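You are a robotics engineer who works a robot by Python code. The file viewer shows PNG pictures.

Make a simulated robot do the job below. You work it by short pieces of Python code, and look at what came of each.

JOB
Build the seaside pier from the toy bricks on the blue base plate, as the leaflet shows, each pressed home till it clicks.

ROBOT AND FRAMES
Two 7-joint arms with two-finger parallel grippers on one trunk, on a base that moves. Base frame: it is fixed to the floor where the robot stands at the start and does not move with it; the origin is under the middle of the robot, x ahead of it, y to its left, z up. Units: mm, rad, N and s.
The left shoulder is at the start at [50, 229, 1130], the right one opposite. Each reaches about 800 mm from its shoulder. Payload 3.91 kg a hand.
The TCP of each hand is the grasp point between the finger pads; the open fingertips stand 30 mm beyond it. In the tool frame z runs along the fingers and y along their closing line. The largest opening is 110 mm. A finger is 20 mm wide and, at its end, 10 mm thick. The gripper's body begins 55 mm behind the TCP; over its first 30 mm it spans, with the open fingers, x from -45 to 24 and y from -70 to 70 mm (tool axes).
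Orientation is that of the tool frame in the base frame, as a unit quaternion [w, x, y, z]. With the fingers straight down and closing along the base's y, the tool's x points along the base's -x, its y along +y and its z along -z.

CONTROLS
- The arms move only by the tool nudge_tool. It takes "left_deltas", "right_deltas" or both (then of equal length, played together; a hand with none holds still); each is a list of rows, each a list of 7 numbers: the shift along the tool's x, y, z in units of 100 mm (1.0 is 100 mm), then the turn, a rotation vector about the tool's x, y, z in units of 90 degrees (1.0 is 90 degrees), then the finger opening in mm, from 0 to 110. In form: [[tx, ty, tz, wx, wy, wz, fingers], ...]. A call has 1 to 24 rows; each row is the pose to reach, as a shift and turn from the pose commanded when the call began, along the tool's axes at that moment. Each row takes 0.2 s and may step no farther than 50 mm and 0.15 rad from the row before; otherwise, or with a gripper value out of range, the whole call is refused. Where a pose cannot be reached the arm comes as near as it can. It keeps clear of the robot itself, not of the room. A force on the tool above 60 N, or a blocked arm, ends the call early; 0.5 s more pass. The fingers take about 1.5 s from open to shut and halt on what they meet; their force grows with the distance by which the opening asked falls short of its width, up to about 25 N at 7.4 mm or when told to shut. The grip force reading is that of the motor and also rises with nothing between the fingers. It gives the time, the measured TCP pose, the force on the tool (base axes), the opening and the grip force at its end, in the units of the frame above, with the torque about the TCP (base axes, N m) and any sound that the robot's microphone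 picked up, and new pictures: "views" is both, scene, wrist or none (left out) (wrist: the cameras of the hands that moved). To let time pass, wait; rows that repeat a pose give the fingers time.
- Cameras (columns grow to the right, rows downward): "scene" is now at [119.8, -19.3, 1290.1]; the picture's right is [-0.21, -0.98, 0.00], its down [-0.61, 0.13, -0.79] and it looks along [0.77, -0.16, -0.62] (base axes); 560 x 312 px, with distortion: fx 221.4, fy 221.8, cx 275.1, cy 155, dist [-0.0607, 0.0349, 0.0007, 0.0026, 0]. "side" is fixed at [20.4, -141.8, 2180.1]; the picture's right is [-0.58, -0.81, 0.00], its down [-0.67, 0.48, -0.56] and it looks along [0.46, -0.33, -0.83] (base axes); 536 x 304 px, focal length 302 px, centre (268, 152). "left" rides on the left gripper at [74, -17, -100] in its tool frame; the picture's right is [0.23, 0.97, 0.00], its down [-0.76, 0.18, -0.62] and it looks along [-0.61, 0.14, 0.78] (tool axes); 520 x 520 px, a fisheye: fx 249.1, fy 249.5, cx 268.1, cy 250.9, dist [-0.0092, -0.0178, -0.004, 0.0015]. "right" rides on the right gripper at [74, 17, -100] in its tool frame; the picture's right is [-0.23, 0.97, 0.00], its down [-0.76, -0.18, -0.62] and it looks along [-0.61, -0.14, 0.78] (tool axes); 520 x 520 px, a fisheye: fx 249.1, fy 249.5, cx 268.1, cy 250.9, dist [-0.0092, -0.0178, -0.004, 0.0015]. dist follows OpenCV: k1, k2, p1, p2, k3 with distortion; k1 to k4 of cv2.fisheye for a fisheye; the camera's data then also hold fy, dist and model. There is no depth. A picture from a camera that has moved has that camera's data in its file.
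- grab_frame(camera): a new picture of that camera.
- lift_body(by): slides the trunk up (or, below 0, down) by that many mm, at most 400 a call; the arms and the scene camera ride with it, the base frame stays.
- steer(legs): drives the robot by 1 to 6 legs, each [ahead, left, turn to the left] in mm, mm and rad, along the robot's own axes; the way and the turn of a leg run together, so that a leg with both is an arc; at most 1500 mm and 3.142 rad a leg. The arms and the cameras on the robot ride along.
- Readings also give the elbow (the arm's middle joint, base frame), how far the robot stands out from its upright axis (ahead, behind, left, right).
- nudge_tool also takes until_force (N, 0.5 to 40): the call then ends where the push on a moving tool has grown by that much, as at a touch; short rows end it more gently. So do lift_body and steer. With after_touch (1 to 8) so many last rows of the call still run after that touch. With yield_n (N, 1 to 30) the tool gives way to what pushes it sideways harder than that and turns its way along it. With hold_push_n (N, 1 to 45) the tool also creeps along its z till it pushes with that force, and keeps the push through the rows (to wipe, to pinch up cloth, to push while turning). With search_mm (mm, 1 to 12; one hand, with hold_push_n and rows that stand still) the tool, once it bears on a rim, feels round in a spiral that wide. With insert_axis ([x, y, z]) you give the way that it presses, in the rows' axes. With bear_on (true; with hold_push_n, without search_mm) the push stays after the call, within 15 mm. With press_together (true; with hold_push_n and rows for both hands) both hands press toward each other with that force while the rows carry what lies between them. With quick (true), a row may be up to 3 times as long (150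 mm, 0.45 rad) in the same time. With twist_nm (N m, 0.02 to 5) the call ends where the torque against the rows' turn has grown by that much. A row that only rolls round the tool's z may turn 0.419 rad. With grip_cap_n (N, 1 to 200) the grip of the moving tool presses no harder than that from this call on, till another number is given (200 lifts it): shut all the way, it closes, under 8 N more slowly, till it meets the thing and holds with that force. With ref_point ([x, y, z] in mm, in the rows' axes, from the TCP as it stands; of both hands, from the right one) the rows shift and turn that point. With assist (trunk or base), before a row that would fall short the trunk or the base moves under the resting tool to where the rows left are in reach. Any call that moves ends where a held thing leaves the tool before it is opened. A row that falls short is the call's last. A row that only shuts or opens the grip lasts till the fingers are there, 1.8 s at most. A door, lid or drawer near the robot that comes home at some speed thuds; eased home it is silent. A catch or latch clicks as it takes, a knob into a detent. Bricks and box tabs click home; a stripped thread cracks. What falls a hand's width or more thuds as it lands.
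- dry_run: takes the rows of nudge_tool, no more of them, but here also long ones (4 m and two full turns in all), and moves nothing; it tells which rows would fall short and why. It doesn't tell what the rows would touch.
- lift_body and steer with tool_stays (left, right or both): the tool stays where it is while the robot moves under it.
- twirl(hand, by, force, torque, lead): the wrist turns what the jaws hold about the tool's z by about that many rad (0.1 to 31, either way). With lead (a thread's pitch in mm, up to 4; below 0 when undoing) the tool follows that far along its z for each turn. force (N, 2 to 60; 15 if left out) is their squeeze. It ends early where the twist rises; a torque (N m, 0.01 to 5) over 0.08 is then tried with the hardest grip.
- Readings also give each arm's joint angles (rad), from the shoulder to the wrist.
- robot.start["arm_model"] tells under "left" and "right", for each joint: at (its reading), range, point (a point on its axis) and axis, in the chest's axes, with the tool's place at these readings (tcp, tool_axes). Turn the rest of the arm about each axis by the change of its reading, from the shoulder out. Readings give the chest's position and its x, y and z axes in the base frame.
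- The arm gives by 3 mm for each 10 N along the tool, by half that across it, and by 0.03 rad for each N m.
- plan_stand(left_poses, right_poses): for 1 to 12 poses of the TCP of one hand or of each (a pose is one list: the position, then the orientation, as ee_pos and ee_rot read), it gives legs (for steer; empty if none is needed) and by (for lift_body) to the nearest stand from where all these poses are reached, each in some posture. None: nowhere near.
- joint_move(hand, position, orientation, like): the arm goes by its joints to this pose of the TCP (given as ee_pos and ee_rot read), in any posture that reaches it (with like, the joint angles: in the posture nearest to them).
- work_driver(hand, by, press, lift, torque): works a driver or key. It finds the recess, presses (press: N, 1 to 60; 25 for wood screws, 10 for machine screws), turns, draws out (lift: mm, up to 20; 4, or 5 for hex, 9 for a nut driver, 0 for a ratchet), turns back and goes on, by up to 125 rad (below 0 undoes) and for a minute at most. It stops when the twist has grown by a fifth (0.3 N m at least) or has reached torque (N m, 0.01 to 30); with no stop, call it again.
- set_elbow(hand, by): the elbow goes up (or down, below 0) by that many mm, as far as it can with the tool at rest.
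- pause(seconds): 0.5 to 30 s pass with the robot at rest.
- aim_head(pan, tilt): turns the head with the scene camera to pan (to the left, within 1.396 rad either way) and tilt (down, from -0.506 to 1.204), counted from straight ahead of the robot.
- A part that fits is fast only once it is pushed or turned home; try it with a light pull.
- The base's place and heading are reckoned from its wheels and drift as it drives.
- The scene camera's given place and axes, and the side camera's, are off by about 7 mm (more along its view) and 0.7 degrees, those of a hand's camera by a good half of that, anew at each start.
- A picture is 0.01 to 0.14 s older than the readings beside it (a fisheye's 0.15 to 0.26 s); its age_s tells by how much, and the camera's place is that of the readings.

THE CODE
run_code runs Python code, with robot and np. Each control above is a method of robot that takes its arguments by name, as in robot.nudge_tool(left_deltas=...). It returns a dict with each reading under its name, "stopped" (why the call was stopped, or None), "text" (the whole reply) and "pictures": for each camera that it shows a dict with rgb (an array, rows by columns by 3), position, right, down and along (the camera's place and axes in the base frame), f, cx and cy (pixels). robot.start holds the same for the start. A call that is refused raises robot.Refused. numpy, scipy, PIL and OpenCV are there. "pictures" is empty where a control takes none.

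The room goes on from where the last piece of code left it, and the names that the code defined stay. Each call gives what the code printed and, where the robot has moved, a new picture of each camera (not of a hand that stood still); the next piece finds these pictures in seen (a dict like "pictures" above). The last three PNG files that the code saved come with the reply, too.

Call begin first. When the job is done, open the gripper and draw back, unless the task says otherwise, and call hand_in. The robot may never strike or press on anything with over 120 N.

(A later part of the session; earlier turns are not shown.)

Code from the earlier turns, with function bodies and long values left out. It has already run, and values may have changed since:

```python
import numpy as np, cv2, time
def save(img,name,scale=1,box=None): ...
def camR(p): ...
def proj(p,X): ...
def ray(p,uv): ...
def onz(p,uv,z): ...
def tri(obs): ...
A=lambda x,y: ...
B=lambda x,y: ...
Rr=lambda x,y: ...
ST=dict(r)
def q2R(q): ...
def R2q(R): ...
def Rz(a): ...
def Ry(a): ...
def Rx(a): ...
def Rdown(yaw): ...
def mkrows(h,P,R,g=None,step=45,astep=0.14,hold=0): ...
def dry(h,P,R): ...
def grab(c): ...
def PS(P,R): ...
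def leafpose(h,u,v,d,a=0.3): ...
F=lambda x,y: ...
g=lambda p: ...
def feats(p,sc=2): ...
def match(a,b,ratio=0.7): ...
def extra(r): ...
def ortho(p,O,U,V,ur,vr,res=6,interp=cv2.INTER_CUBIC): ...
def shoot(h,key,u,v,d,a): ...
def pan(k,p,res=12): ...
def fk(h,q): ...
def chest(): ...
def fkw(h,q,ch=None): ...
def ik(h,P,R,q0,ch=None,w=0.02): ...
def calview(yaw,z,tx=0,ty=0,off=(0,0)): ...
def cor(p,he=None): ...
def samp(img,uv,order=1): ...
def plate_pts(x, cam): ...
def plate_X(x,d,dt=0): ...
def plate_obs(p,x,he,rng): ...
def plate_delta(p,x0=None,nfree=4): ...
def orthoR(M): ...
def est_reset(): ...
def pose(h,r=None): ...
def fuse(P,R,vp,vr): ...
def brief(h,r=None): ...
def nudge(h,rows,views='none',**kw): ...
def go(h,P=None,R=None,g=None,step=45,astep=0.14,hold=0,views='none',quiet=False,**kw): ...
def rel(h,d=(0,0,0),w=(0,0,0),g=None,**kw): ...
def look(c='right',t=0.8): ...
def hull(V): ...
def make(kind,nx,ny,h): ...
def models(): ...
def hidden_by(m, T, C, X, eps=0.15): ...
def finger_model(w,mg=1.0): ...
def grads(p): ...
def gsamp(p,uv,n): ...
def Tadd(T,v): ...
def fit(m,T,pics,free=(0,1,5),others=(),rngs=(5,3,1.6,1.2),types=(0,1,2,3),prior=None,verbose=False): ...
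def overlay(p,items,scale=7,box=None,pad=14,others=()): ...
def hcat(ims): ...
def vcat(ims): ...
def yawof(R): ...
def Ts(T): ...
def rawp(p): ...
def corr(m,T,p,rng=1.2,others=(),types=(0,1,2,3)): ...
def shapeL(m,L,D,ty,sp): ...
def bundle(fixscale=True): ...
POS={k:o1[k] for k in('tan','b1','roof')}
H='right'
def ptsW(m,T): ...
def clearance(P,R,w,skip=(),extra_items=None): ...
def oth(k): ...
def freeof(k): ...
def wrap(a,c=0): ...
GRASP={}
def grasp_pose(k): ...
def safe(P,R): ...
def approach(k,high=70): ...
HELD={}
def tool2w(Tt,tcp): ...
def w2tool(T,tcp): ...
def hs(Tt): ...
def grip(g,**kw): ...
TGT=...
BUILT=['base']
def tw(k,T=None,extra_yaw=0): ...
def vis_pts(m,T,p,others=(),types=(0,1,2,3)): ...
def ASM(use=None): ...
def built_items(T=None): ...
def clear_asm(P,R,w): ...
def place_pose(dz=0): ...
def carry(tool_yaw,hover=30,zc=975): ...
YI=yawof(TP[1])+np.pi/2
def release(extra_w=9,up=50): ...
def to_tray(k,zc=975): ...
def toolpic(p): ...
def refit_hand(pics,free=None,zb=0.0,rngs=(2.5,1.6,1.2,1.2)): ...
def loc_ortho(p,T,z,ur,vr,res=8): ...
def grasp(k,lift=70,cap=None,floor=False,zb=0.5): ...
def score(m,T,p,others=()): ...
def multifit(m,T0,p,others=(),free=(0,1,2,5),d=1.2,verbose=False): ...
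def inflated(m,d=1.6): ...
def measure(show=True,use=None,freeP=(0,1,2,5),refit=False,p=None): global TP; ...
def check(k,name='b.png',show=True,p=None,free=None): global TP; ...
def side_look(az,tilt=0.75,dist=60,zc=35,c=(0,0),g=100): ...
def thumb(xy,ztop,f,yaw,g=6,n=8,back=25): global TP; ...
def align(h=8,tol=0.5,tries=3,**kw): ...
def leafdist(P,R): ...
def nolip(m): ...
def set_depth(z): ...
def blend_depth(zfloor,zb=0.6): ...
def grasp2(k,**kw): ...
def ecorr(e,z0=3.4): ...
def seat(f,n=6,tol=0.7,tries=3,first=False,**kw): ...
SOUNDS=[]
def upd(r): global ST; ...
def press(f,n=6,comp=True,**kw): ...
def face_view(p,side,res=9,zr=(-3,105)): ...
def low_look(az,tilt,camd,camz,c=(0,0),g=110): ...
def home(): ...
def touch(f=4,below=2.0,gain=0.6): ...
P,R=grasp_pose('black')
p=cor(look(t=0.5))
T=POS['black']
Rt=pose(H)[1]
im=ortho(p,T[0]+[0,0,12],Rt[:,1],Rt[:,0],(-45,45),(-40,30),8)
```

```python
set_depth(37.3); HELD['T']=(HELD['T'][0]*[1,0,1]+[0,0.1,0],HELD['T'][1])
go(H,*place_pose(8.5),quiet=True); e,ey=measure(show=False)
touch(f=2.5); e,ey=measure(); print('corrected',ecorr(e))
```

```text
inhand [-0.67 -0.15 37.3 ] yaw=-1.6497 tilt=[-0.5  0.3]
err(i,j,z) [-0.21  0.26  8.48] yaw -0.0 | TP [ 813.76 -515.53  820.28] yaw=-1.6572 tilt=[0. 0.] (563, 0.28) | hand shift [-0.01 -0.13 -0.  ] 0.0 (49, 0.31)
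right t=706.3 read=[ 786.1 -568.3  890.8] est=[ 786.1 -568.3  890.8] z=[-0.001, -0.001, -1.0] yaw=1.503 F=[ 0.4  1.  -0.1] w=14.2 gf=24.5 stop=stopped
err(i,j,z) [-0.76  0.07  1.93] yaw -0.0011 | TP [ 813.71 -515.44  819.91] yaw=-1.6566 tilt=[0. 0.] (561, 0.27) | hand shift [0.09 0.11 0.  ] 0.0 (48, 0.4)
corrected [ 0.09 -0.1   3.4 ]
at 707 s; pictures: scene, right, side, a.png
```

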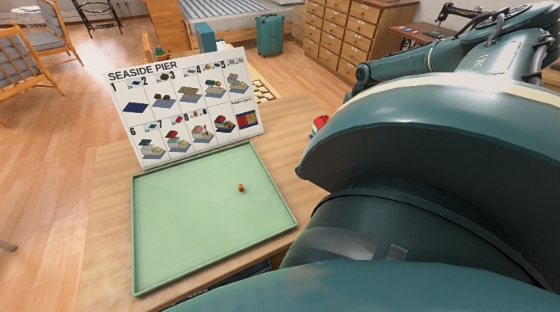

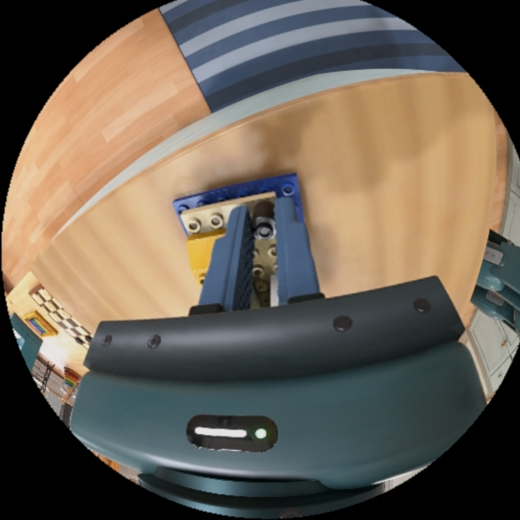

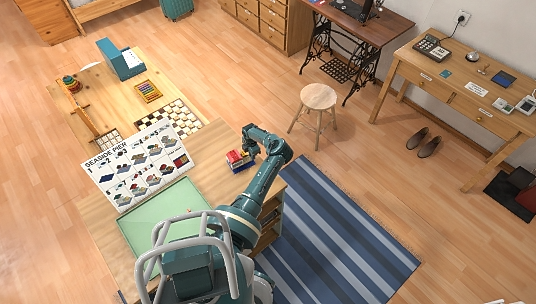

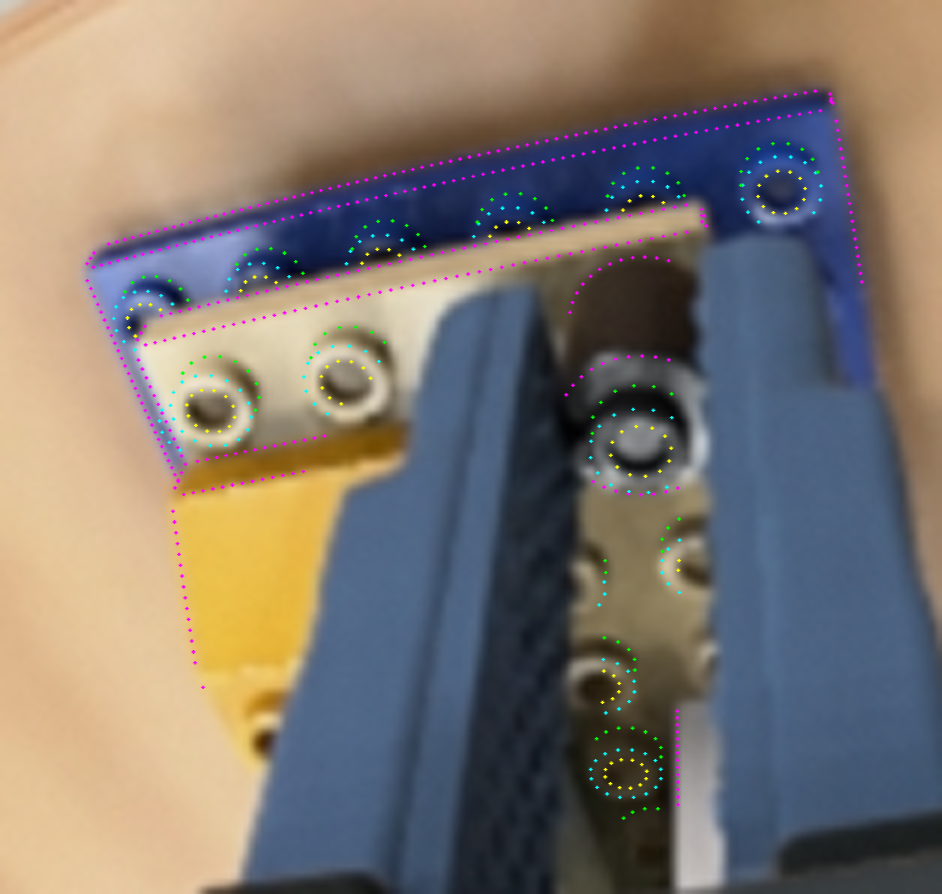

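```python
set_depth(35.9)
r=press(8,n=6); e,ey=measure(show=False); print(SOUNDS)
```

```text
inhand [ 0.14  0.1  35.9 ] yaw=-1.6497 tilt=[-0.5  0.3]
>>> 708.4 heard: click
right t=708.4 read=[ 785.8 -568.6  888.4] est=[ 785.8 -568.6  888.4] z=[0.001, -0.001, -1.0] yaw=1.503 F=[-1.4 -0.8  8.1] w=14.2 gf=24.8 stop=None [0.01, 0.08, 0.0] ['heard: click']
err(i,j,z) [0.08 0.06 0.39] yaw -0.0027 | TP [ 813.56 -515.79  820.31] yaw=-1.6554 tilt=[0. 0.] (521, 0.29) | hand shift [0.21 0.21 0.  ] 0.0 (50, 0.35)
[(572.7, 'heard: click'), (633.9, 'heard: click'), (671.2, 'heard: click'), (708.4, 'heard: click')]
at 709 s; pictures: scene, right, side
```

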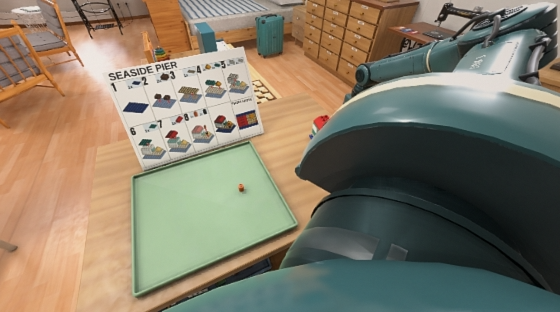

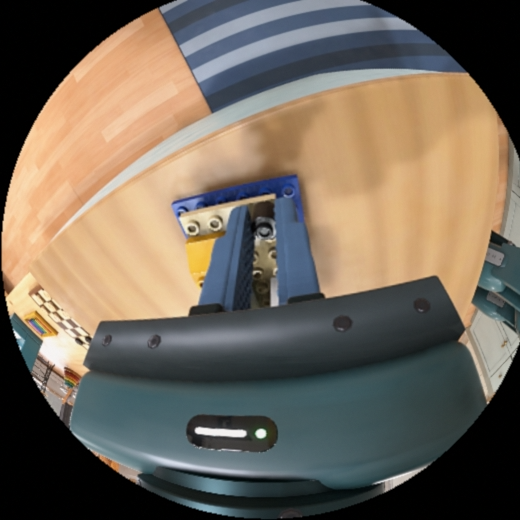

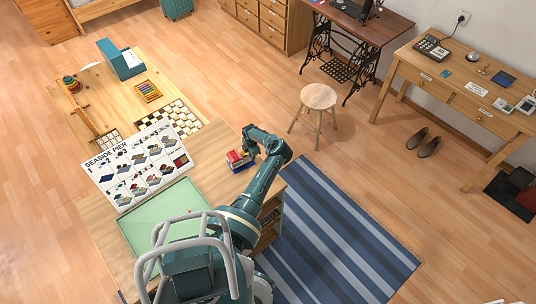

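```python
release(extra_w=7,up=60)
GRASP['orange']=dict(dyaw=1.5,tip=6.5,open=28)
to_tray('orange',zc=1005); approach('orange')
```

```text
right t=711.3 read=[ 785.8 -569.   887.9] est=[ 785.07 -569.42  888.6 ] z=[0.0, -0.002, -1.0] yaw=1.503 F=[-0.2  0.   0.4] w=21.4 gf=0.1 stop=None []
check black [ 5.03 -2.02 13.88] 0.0 tilt [0. 0.] (96, 0.3) TP [ 813.91 -515.22  822.99] yaw=-1.6528 tilt=[0. 0.]
clearance [(271.0, 'base')]
[ 716.99 -162.24  826.  ] yaw=0.0000 tilt=[0. 0.] (120, 0.19)
[ 716.92 -162.18  826.  ] yaw=0.0000 tilt=[0. 0.] (234, 0.26) right t=722.0 read=[ 717.1 -163.8  897.7] est=[ 716.7  -163.18  897.99] z=[0.001, 0.002, -1.0] yaw=1.496 F=[ 1.5  0.1 -0.2] w=28.4 gf=0.0 stop=None [0.918, 1.213, -1.222, 2.007, 1.257, -1.419, -0.136]
at 722 s; pictures: scene, right, side, b.png, a.png
```

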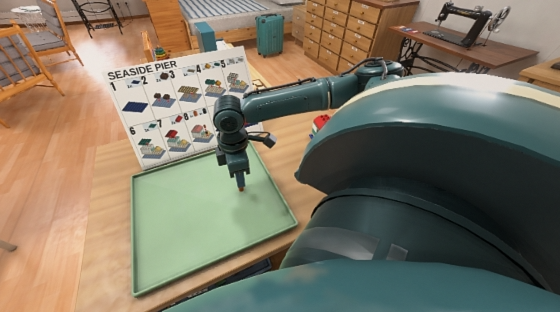

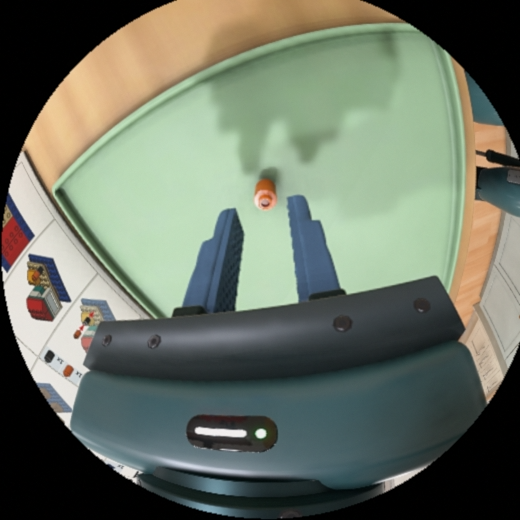

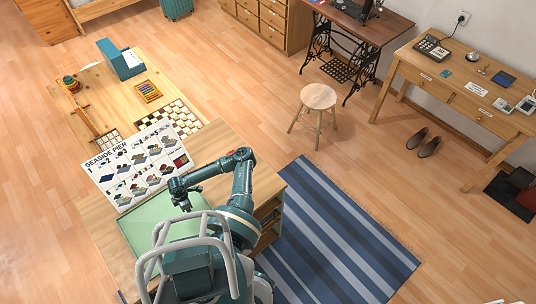

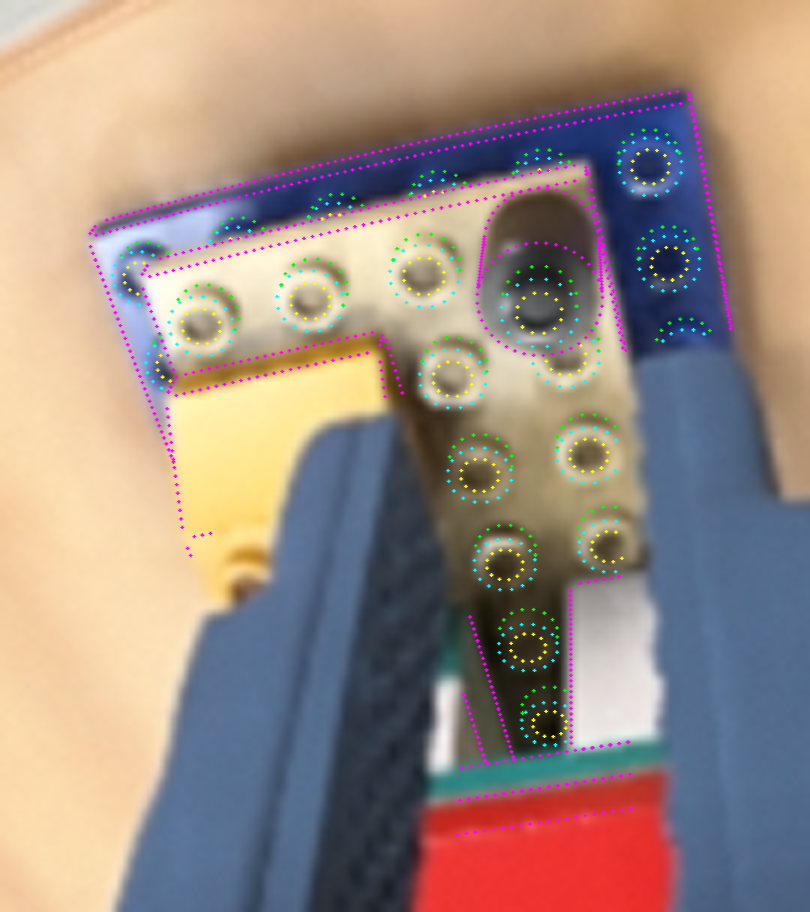

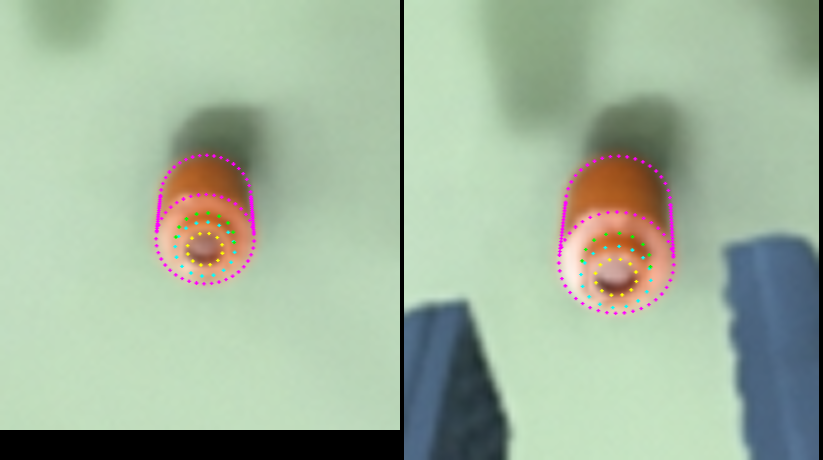

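```python
TP=(np.array([813.8,-515.7,820.3]),Rz(-1.6555))
zfl=None
if grasp('orange',zb=0.3):
    print('visual',HELD['T'][0]); set_depth(36.6); HELD['T']=(HELD['T'][0]*[1,0,1]+[0,0.1,0],HELD['T'][1])
    p=HELD['pics'][0]; refit_hand([p],free=(0,1),zb=0,rngs=(1.6,1.2)); HELD['T']=(HELD['T'][0]*[1,0,1]+[0,0.1,0],HELD['T'][1])
    carry(YI+np.pi/2,hover=25,zc=1005); measure(show=False); align(h=8.5,tries=2)
```

```text
right t=725.8 read=[ 716.4 -162.   861. ] est=[ 716.54 -162.05  862.38] z=[-0.0, -0.0, -1.0] yaw=1.500 F=[0.5 0.3 0.2] w=14.5 gf=25.8 stop=None []
inhand [ 0.18  0.05 36.38] yaw=-1.4997 tilt=[-0.4  0.1] (54, 0.21)
right t=728.5 read=[ 718.7 -162.1  931.4] est=[ 717.37 -162.12  932.18] z=[-0.0, -0.001, -1.0] yaw=1.499 F=[-0.5  0.1 -0.2] w=14.5 gf=24.8 stop=None
inhand [-2.72 -0.67 41.03] yaw=-1.4994 tilt=[21.7  2.5] (63, 0.15)
inhand [-1.97 -0.42 39.42] yaw=-1.4997 tilt=[-0.4  0.1] (60, 0.14)
visual [-1.97 -0.42 39.42]
inhand [-0.33 -0.42 36.6 ] yaw=-1.4997 tilt=[-0.4  0.1]
inhand [-0.33  0.12 36.6 ] yaw=-1.4997 tilt=[-0.4  0.1] (60, 0.43)
place [ 785.23 -569.8   908.1 ] 1.5058940515064774 clear [(4.1, 'black'), (14.9, 'yel'), (21.9, 'tan')] [(7.6, 'black'), (13.9, 'yel'), (21.9, 'tan')]
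right t=733.6 read=[ 788.  -568.3  931.3] est=[ 785.23 -569.8   933.1 ] z=[-0.0, -0.0, -1.0] yaw=1.506 F=[ 0.6 -0.4  0.3] w=14.5 gf=25.3 stop=None [0.953, 1.85, -1.487, 1.339, 1.871, -1.119, -1.501]
err(i,j,z) [-1.04  1.19 25.03] yaw -0.0006 | TP [ 813.68 -515.33  821.3 ] yaw=-1.6520 tilt=[0. 0.] (814, 0.27) | hand shift [ 0.02 -0.04  0.  ] 0.0 (57, 0.34)
err(i,j,z) [ 0.54 -0.04  8.23] yaw 0.0015 | TP [ 814.23 -515.37  820.89] yaw=-1.6545 tilt=[0. 0.] (734, 0.25) | hand shift [0.42 0.08 0.  ] 0.0 (54, 0.45)
err(i,j,z) [-0.21  0.24  7.01] yaw 0.0017 | TP [ 813.97 -515.62  820.86] yaw=-1.6556 tilt=[0. 0.] (729, 0.27) | hand shift [ 0.64 -0.    0.  ] 0.0 (47, 0.41)
at 737 s; pictures: scene, right, side, a.png
```

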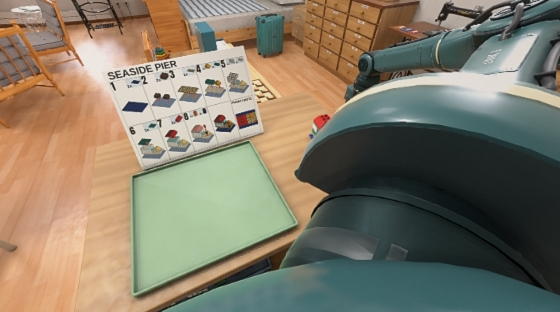

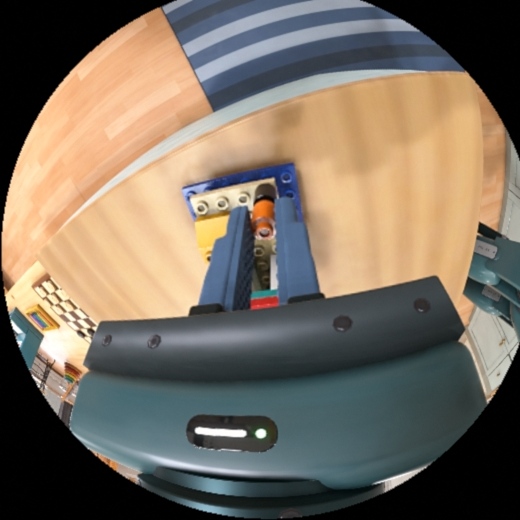

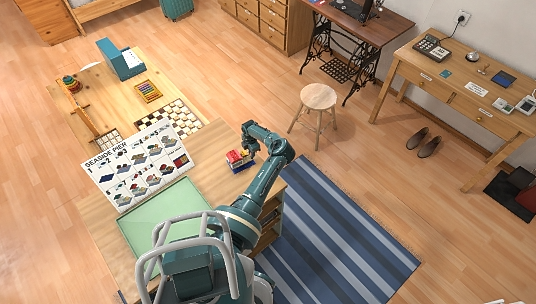

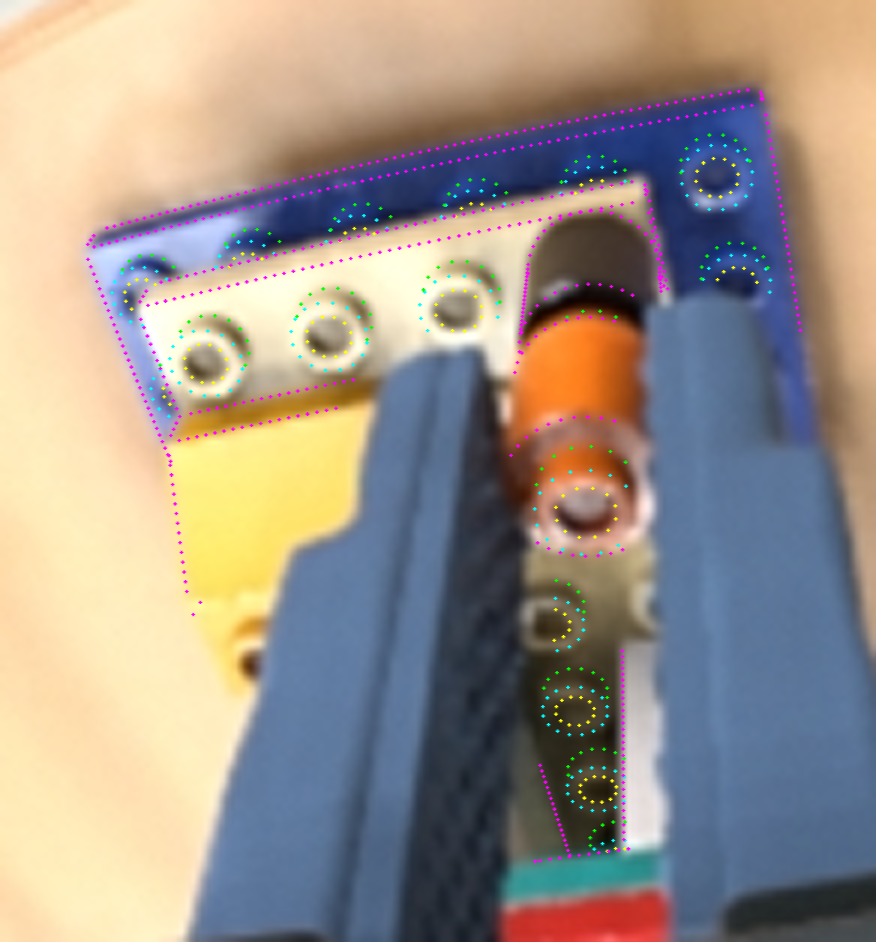

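```python
touch(f=2.5); e,ey=measure(); print(e,ey); print(ecorr(e))
```

```text
right t=739.0 read=[ 785.3 -569.4  910.4] est=[ 785.3 -569.4  910.4] z=[-0.001, -0.001, -1.0] yaw=1.510 F=[ 0.2  0.3 -0.4] w=14.5 gf=24.5 stop=stopped
err(i,j,z) [-0.19  0.25  2.7 ] yaw 0.0038 | TP [ 813.51 -515.21  820.35] yaw=-1.6570 tilt=[0. 0.] (673, 0.22) | hand shift [0.34 0.05 0.  ] 0.0 (54, 0.29)
[-0.19  0.25  2.7 ] 0.00384760981970933
[0.22 0.17 3.4 ]
at 740 s; pictures: scene, right, side, a.png
```

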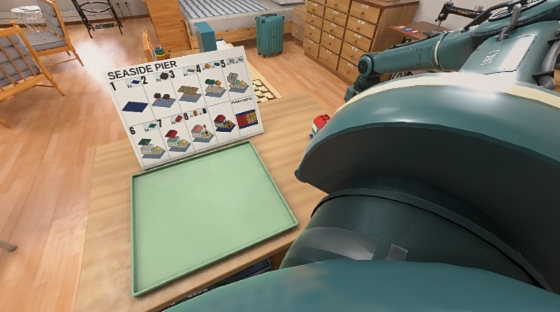

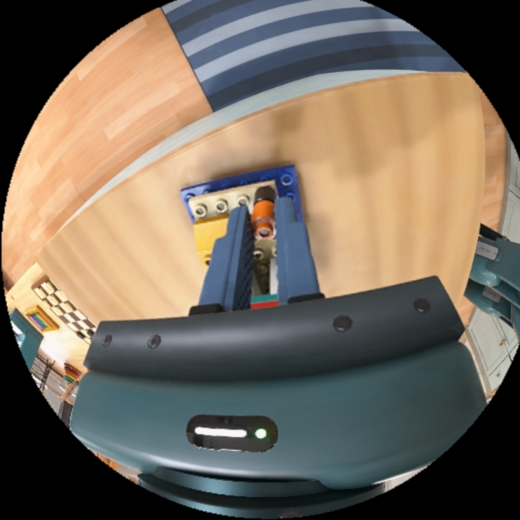

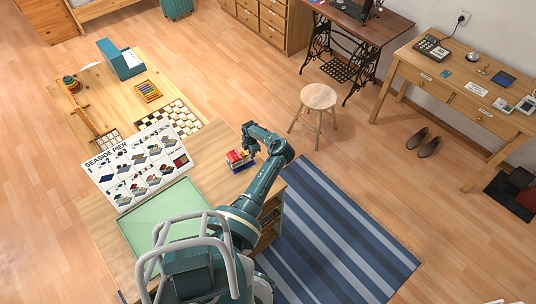

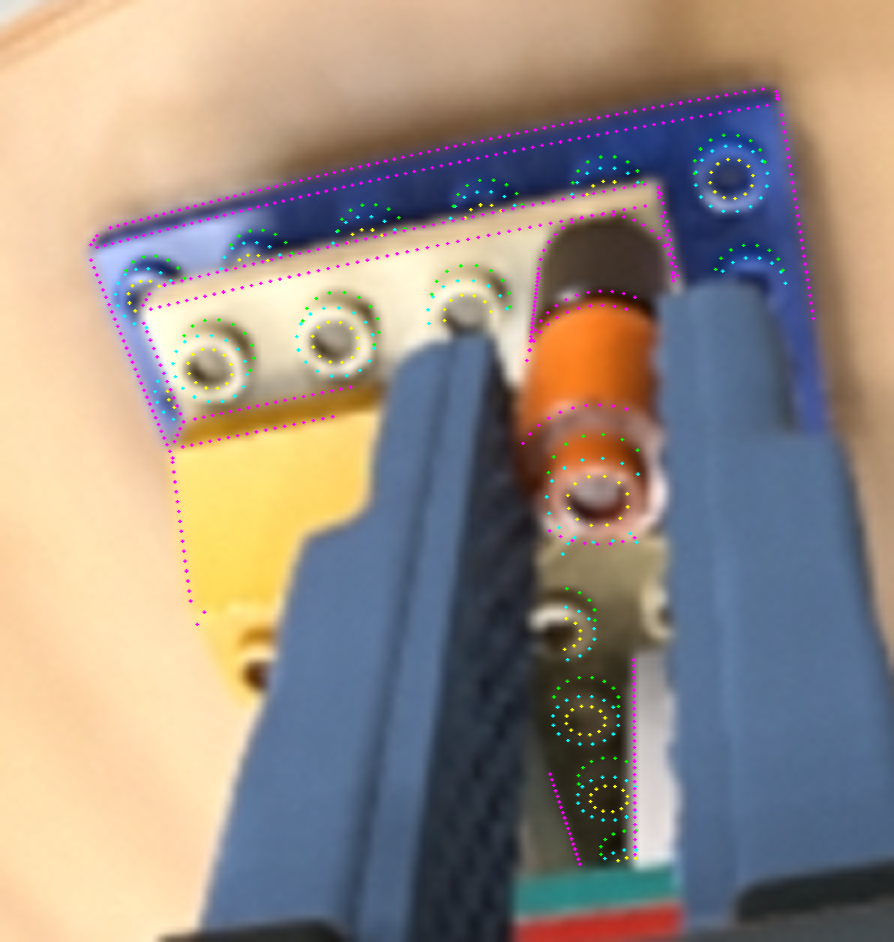

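```python
n0=len(SOUNDS); press(8,n=6); print(SOUNDS[n0:]); e,ey=measure(); print(ecorr(e)); print(SOUNDS[n0:])
```

```text
>>> 741.1 heard: click
right t=741.1 read=[ 787.  -570.   907.7] est=[ 787.  -570.   907.7] z=[-0.0, -0.003, -1.0] yaw=1.510 F=[-0.6 -0.1  8.6] w=14.5 gf=24.7 stop=None [-0.02, 0.03, 0.03] ['heard: click']
[(741.1, 'heard: click')]
err(i,j,z) [-0.18  0.14 -0.25] yaw 0.0028 | TP [ 814.64 -516.27  820.91] yaw=-1.6563 tilt=[0. 0.] (680, 0.26) | hand shift [0.35 0.03 0.  ] 0.0 (55, 0.27)
[ 1.95 -0.29  3.4 ]
[(741.1, 'heard: click')]
at 742 s; pictures: scene, right, side, a.png
```

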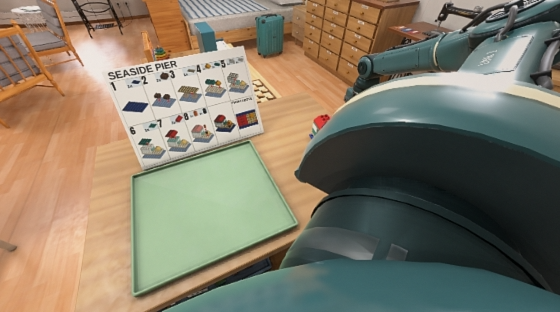

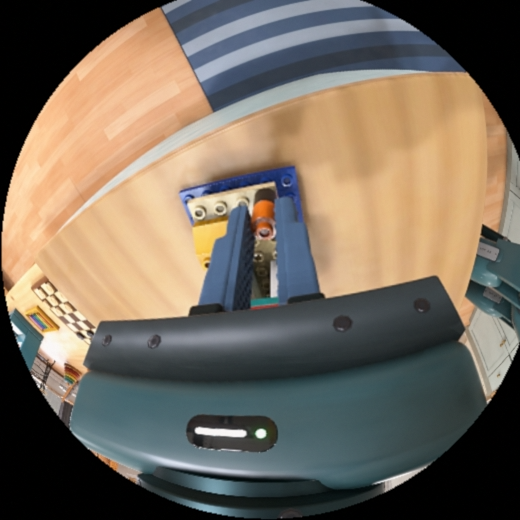

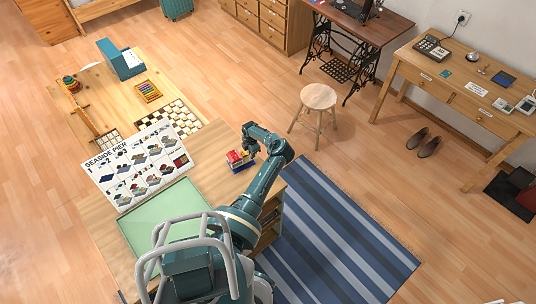

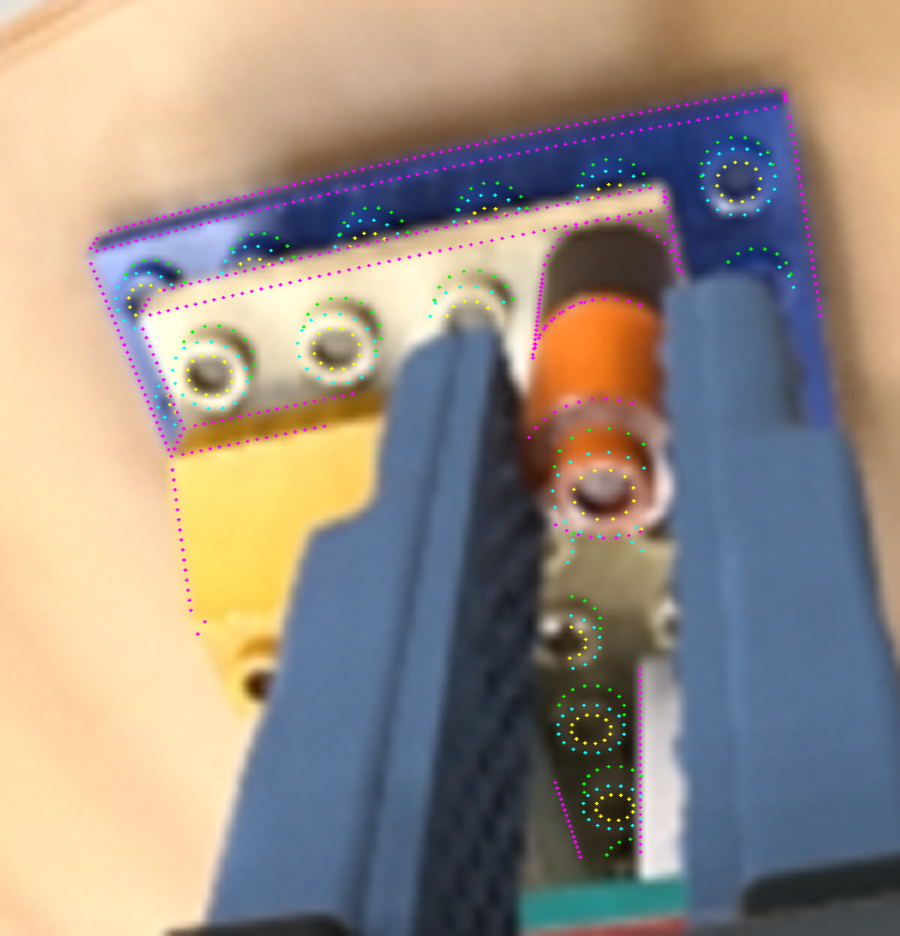

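```python
release(extra_w=7,up=60); print(SOUNDS[-3:]); print(BUILT)
```

```text
right t=743.9 read=[ 786.  -568.9  908.4] est=[ 786.12 -570.15  908.46] z=[0.002, -0.001, -1.0] yaw=1.508 F=[ 0.7  0.3 -0.1] w=21.8 gf=0.1 stop=None []
check orange [0.86 0.14 1.19] 0.0 tilt [0. 0.] (117, 0.27) TP [ 814.45 -514.98  820.62] yaw=-1.6559 tilt=[0. 0.]
[(671.2, 'heard: click'), (708.4, 'heard: click'), (741.1, 'heard: click')]
['base', 'b1', 'b2', 'tan', 'teal', 'yel', 'win', 'white', 'roof', 'r1', 'r2', 'black', 'orange']
at 747 s; pictures: scene, right, side, b.png
```

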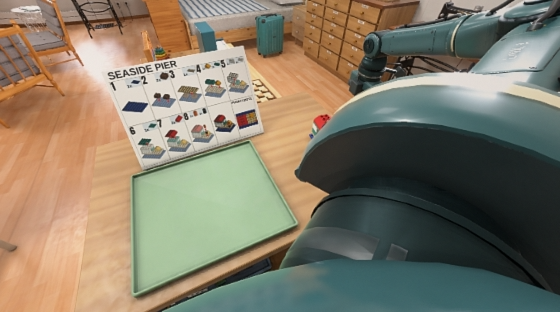

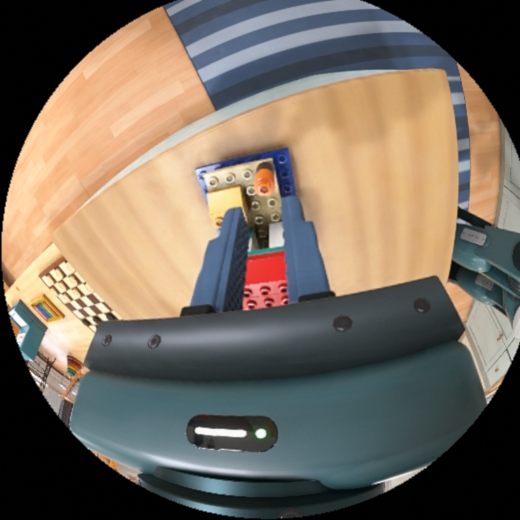

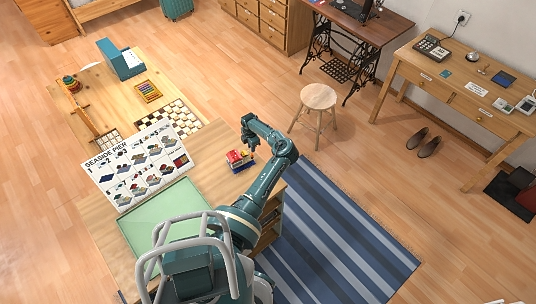

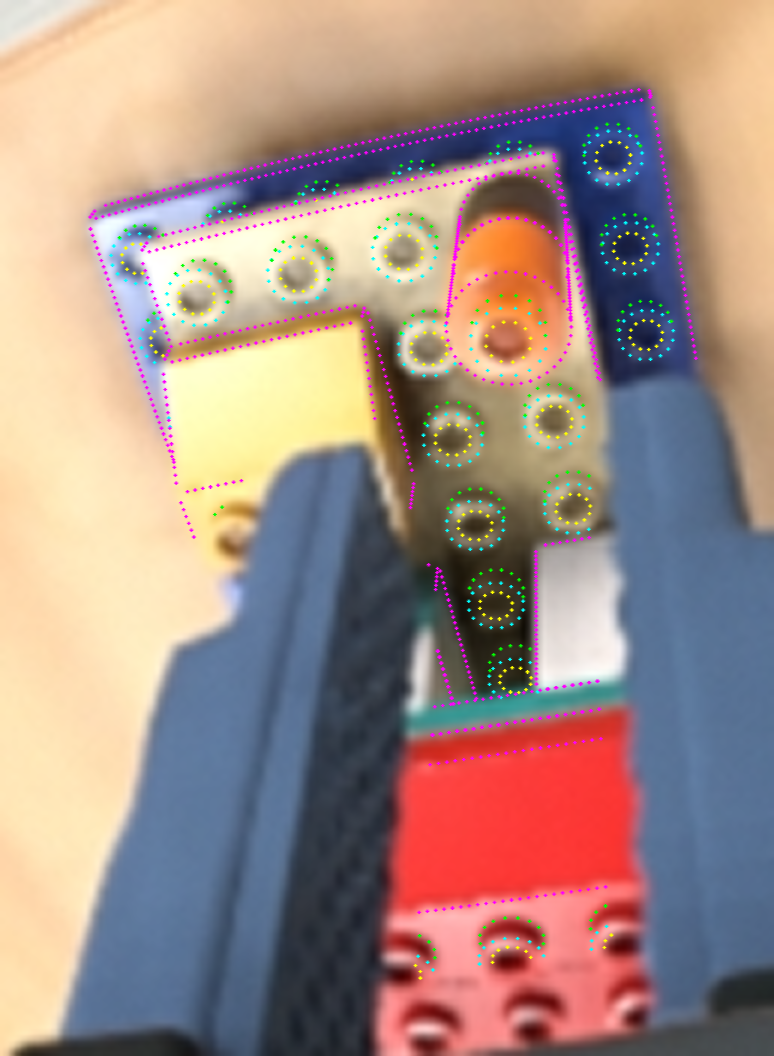

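```python
print(YI, pose(H)[0], ST['right_joint angles'])
for k in BUILT: print(k, np.round(TGT[k][0],1) if k in TGT else None, TGT[k][1:] if k in TGT else None)
print(SOUNDS)
p0,R0=pose(H); go(H,[p0[0],p0[1],1040],R0,quiet=True); print(brief(H))
```

```text
-0.06490226845774161 [ 785.11 -569.06  964.07] [0.951, 1.897, -1.408, 1.37, 1.857, -1.197, -1.492]
base [0 0 0] (0,)
b1 [-32.    0.    6.4] (0,)
b2 [32.   0.   6.4] (0,)
tan [ 0.   0.  25.6] (0,)
teal [-32  16  32] (0,)
yel [32 16 32] (0,)
win [-32 -24  32] (0,)
white [-32.   16.   51.2] (0,)
roof [-32.    0.   70.4] (0,)
r1 [-48.    0.   76.8] (3.141592653589793,)
r2 [-16.    0.   76.8] (0,)
black [ 56 -24  32] (0,)
orange [ 56.  -24.   51.2] (0,)
[(572.7, 'heard: click'), (633.9, 'heard: click'), (671.2, 'heard: click'), (708.4, 'heard: click'), (741.1, 'heard: click')]
right t=747.4 read=[ 784.6 -569.9 1039.7] est=[ 785.11 -569.06 1040.  ] z=[-0.001, -0.001, -1.0] yaw=1.509 F=[ 0.3 -0.2  0. ] w=21.8 gf=0.1 stop=None
at 747 s; pictures: scene, right, side
```

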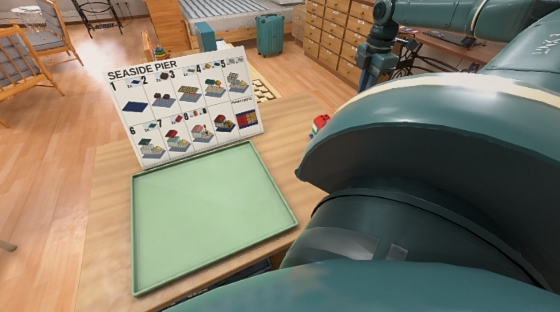

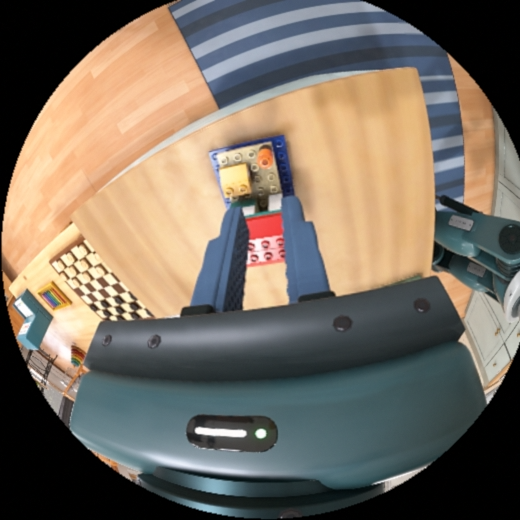

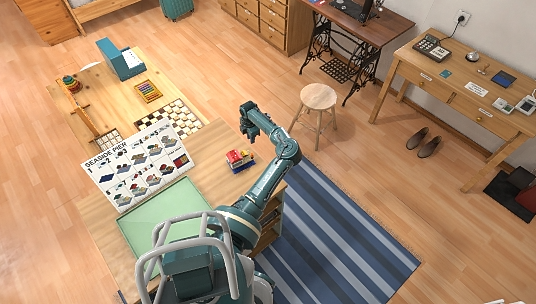

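```python
go(H,[730,-520,1050],Rdown(YI),g=110,quiet=True); print(brief(H), ST['right_joint angles'])
try:
    pf=low_look(YI,0.75,175,185,c=(0,0))
    im=face_view(pf,'front'); save(im,'a.png')
    save(pf['rgb'],'b.png',scale=2)
except RuntimeError as ex: print(ex)
```

```text
right t=750.2 read=[ 730.6 -520.6 1050.6] est=[ 730. -520. 1050.] z=[0.0, 0.0, -1.0] yaw=-0.065 F=[-0.3  0.8  0.1] w=109.5 gf=0.1 stop=None [0.857, 2.166, -1.19, 1.745, 1.915, -1.285, 0.255]
clear [(35.6, 'r1'), (37.4, 'r2'), (54.1, 'roof')] leaf 207.76392951707842
[376.1, -571.3, 1267.2] [1.236, 2.295, -1.777, 2.019, 0.974, -0.417, 0.822]
at 754 s; pictures: scene, right, side, a.png, b.png
```

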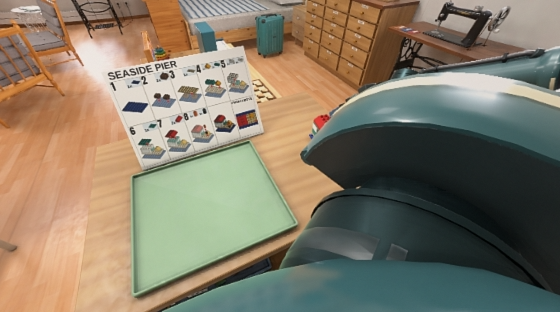

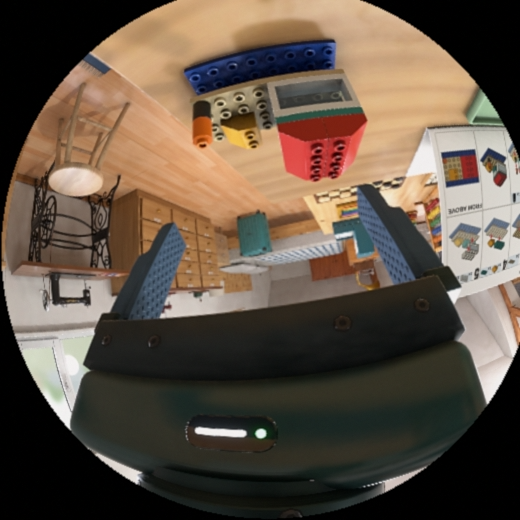

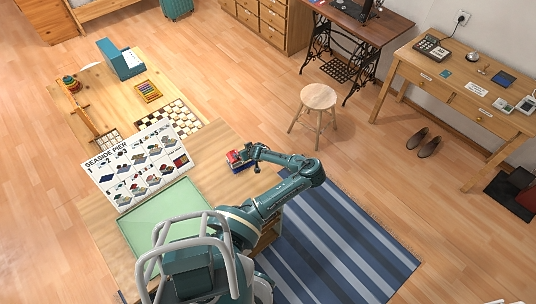

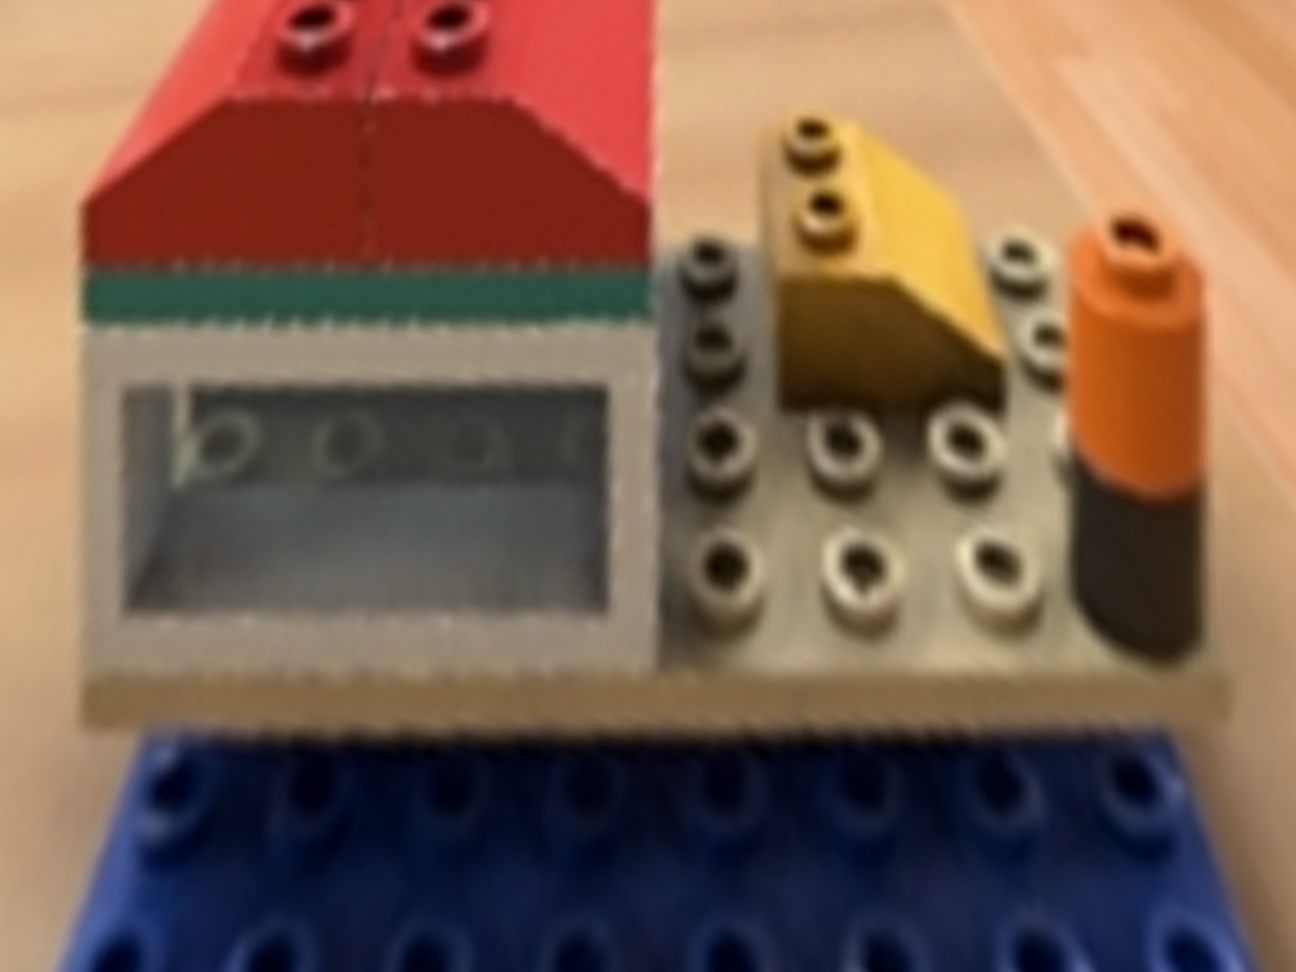

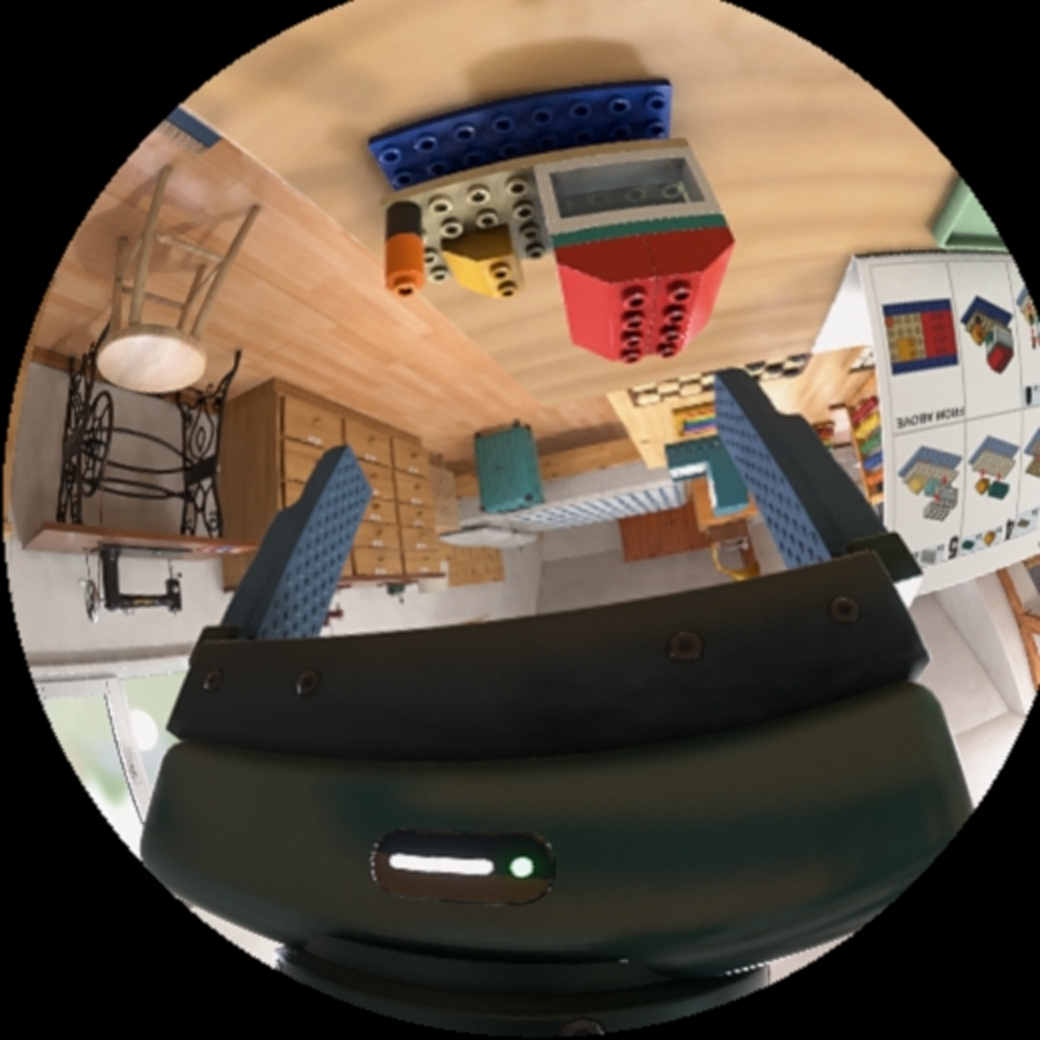

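```python
p0,R0=pose(H); go(H,[p0[0]-20,p0[1],1060],R0,quiet=True); print(brief(H))
import os,glob
print(sorted(glob.glob('*.png')), os.getcwd())
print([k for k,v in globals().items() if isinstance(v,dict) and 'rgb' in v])
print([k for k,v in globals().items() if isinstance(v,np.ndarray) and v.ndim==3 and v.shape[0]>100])
im=pf['rgb'][120:300,425:520][::-1,::-1].copy(); save(im,'a.png',scale=6)
```

```text
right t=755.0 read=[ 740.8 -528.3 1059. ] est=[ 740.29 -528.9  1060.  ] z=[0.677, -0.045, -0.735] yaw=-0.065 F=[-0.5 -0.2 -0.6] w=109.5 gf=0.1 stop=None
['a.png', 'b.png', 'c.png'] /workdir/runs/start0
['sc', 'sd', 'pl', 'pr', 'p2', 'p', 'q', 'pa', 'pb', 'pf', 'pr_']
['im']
at 755 s; pictures: scene, right, side, a.png
```

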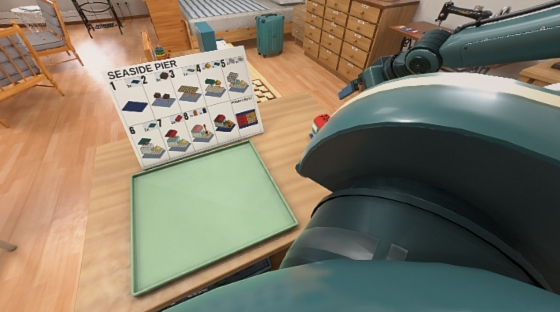

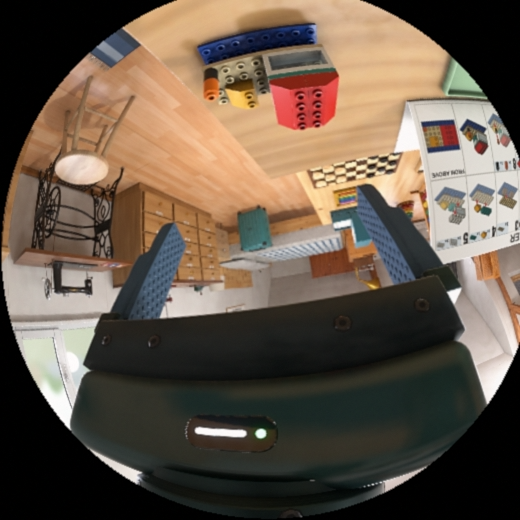

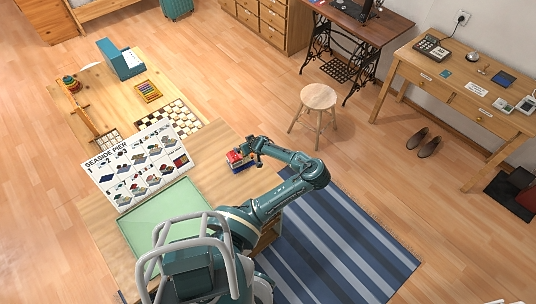

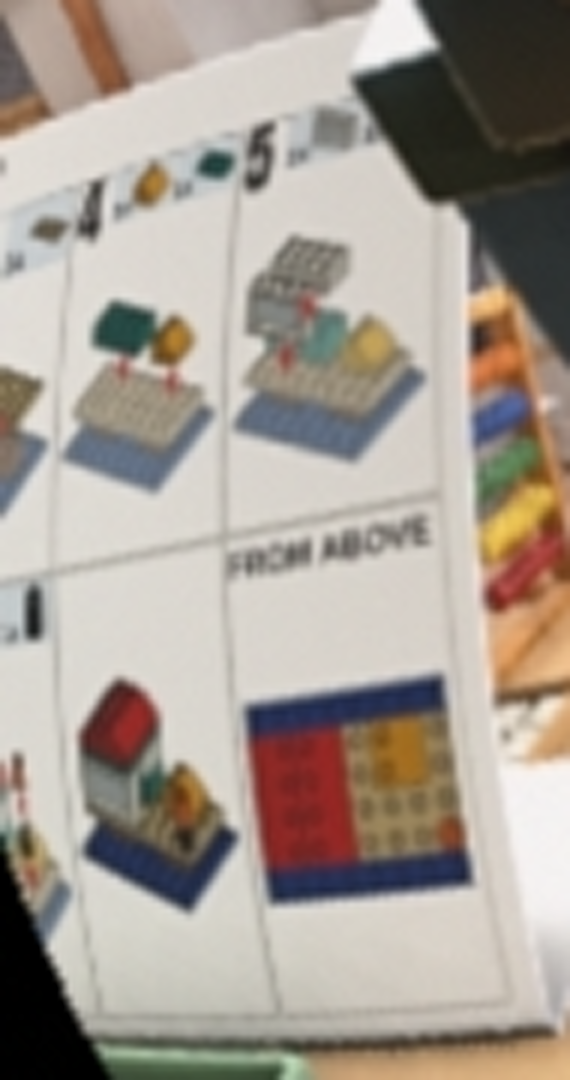

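```python
go(H,[690,-520,1100],Rdown(0),g=110,quiet=True); print(brief(H))
r=upd(robot.pause(seconds=2)); print(r['text'][:900])
pz=cor(look()); save(pz['rgb'][::-1,::-1].copy(),'a.png',scale=2); print(SOUNDS[-2:])
```

```text
right t=756.8 read=[ 691.  -520.2 1099.4] est=[ 690. -520. 1100.] z=[0.0, -0.0, -1.0] yaw=0.000 F=[ 0.4 -0.7  0.5] w=109.5 gf=0.0 stop=None
time_s: 758.8
left_ee_pos: [336.4, 304.8, 1131.6]
left_ee_rot: [0.0, -0.289, 0.957, 0.003]
left_contact_force: [-0.2, 0.5, 0.0]
left_mean force: [-0.16, -0.16, 0.02]
left_torque: [0.01, 0.02, 0.0]
left_grip_width: 109.9
left_grasp_force: 0.0
left_joint angles: [2.438, 1.244, -2.084, 2.269, -1.175, 1.656, -2.164]
left_elbow: [50.4, 400.2, 1288.2]
right_ee_pos: [691.1, -520.3, 1099.3]
right_ee_rot: [0.003, 0.0, 1.0, 0.0]
right_contact_force: [0.1, 0.3, 0.1]
right_mean force: [-0.12, -0.06, 0.0]
right_torque: [0.02, 0.0, -0.05]
right_grip_width: 109.5
right_grasp_force: 0.0
right_joint angles: [0.759, 2.384, -1.121, 1.857, 2.077, -1.269, 0.112]
right_elbow: [398.0, -534.5, 1367.3]
trunk travel left (down, up): [-428.0, 75.0]
robot x, y, heading: [223.3, -106.3, 0.579]
stands out: [363.0, 295.0, 584.0, 667.0]
chest position: [225.8, -103.4, 1209.1]
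chest axes: [[0.8362, 0.5484, 0.0], [-0.548
[(708.4, 'heard: click'), (741.1, 'heard: click')]
at 760 s; pictures: scene, right, side, a.png
```

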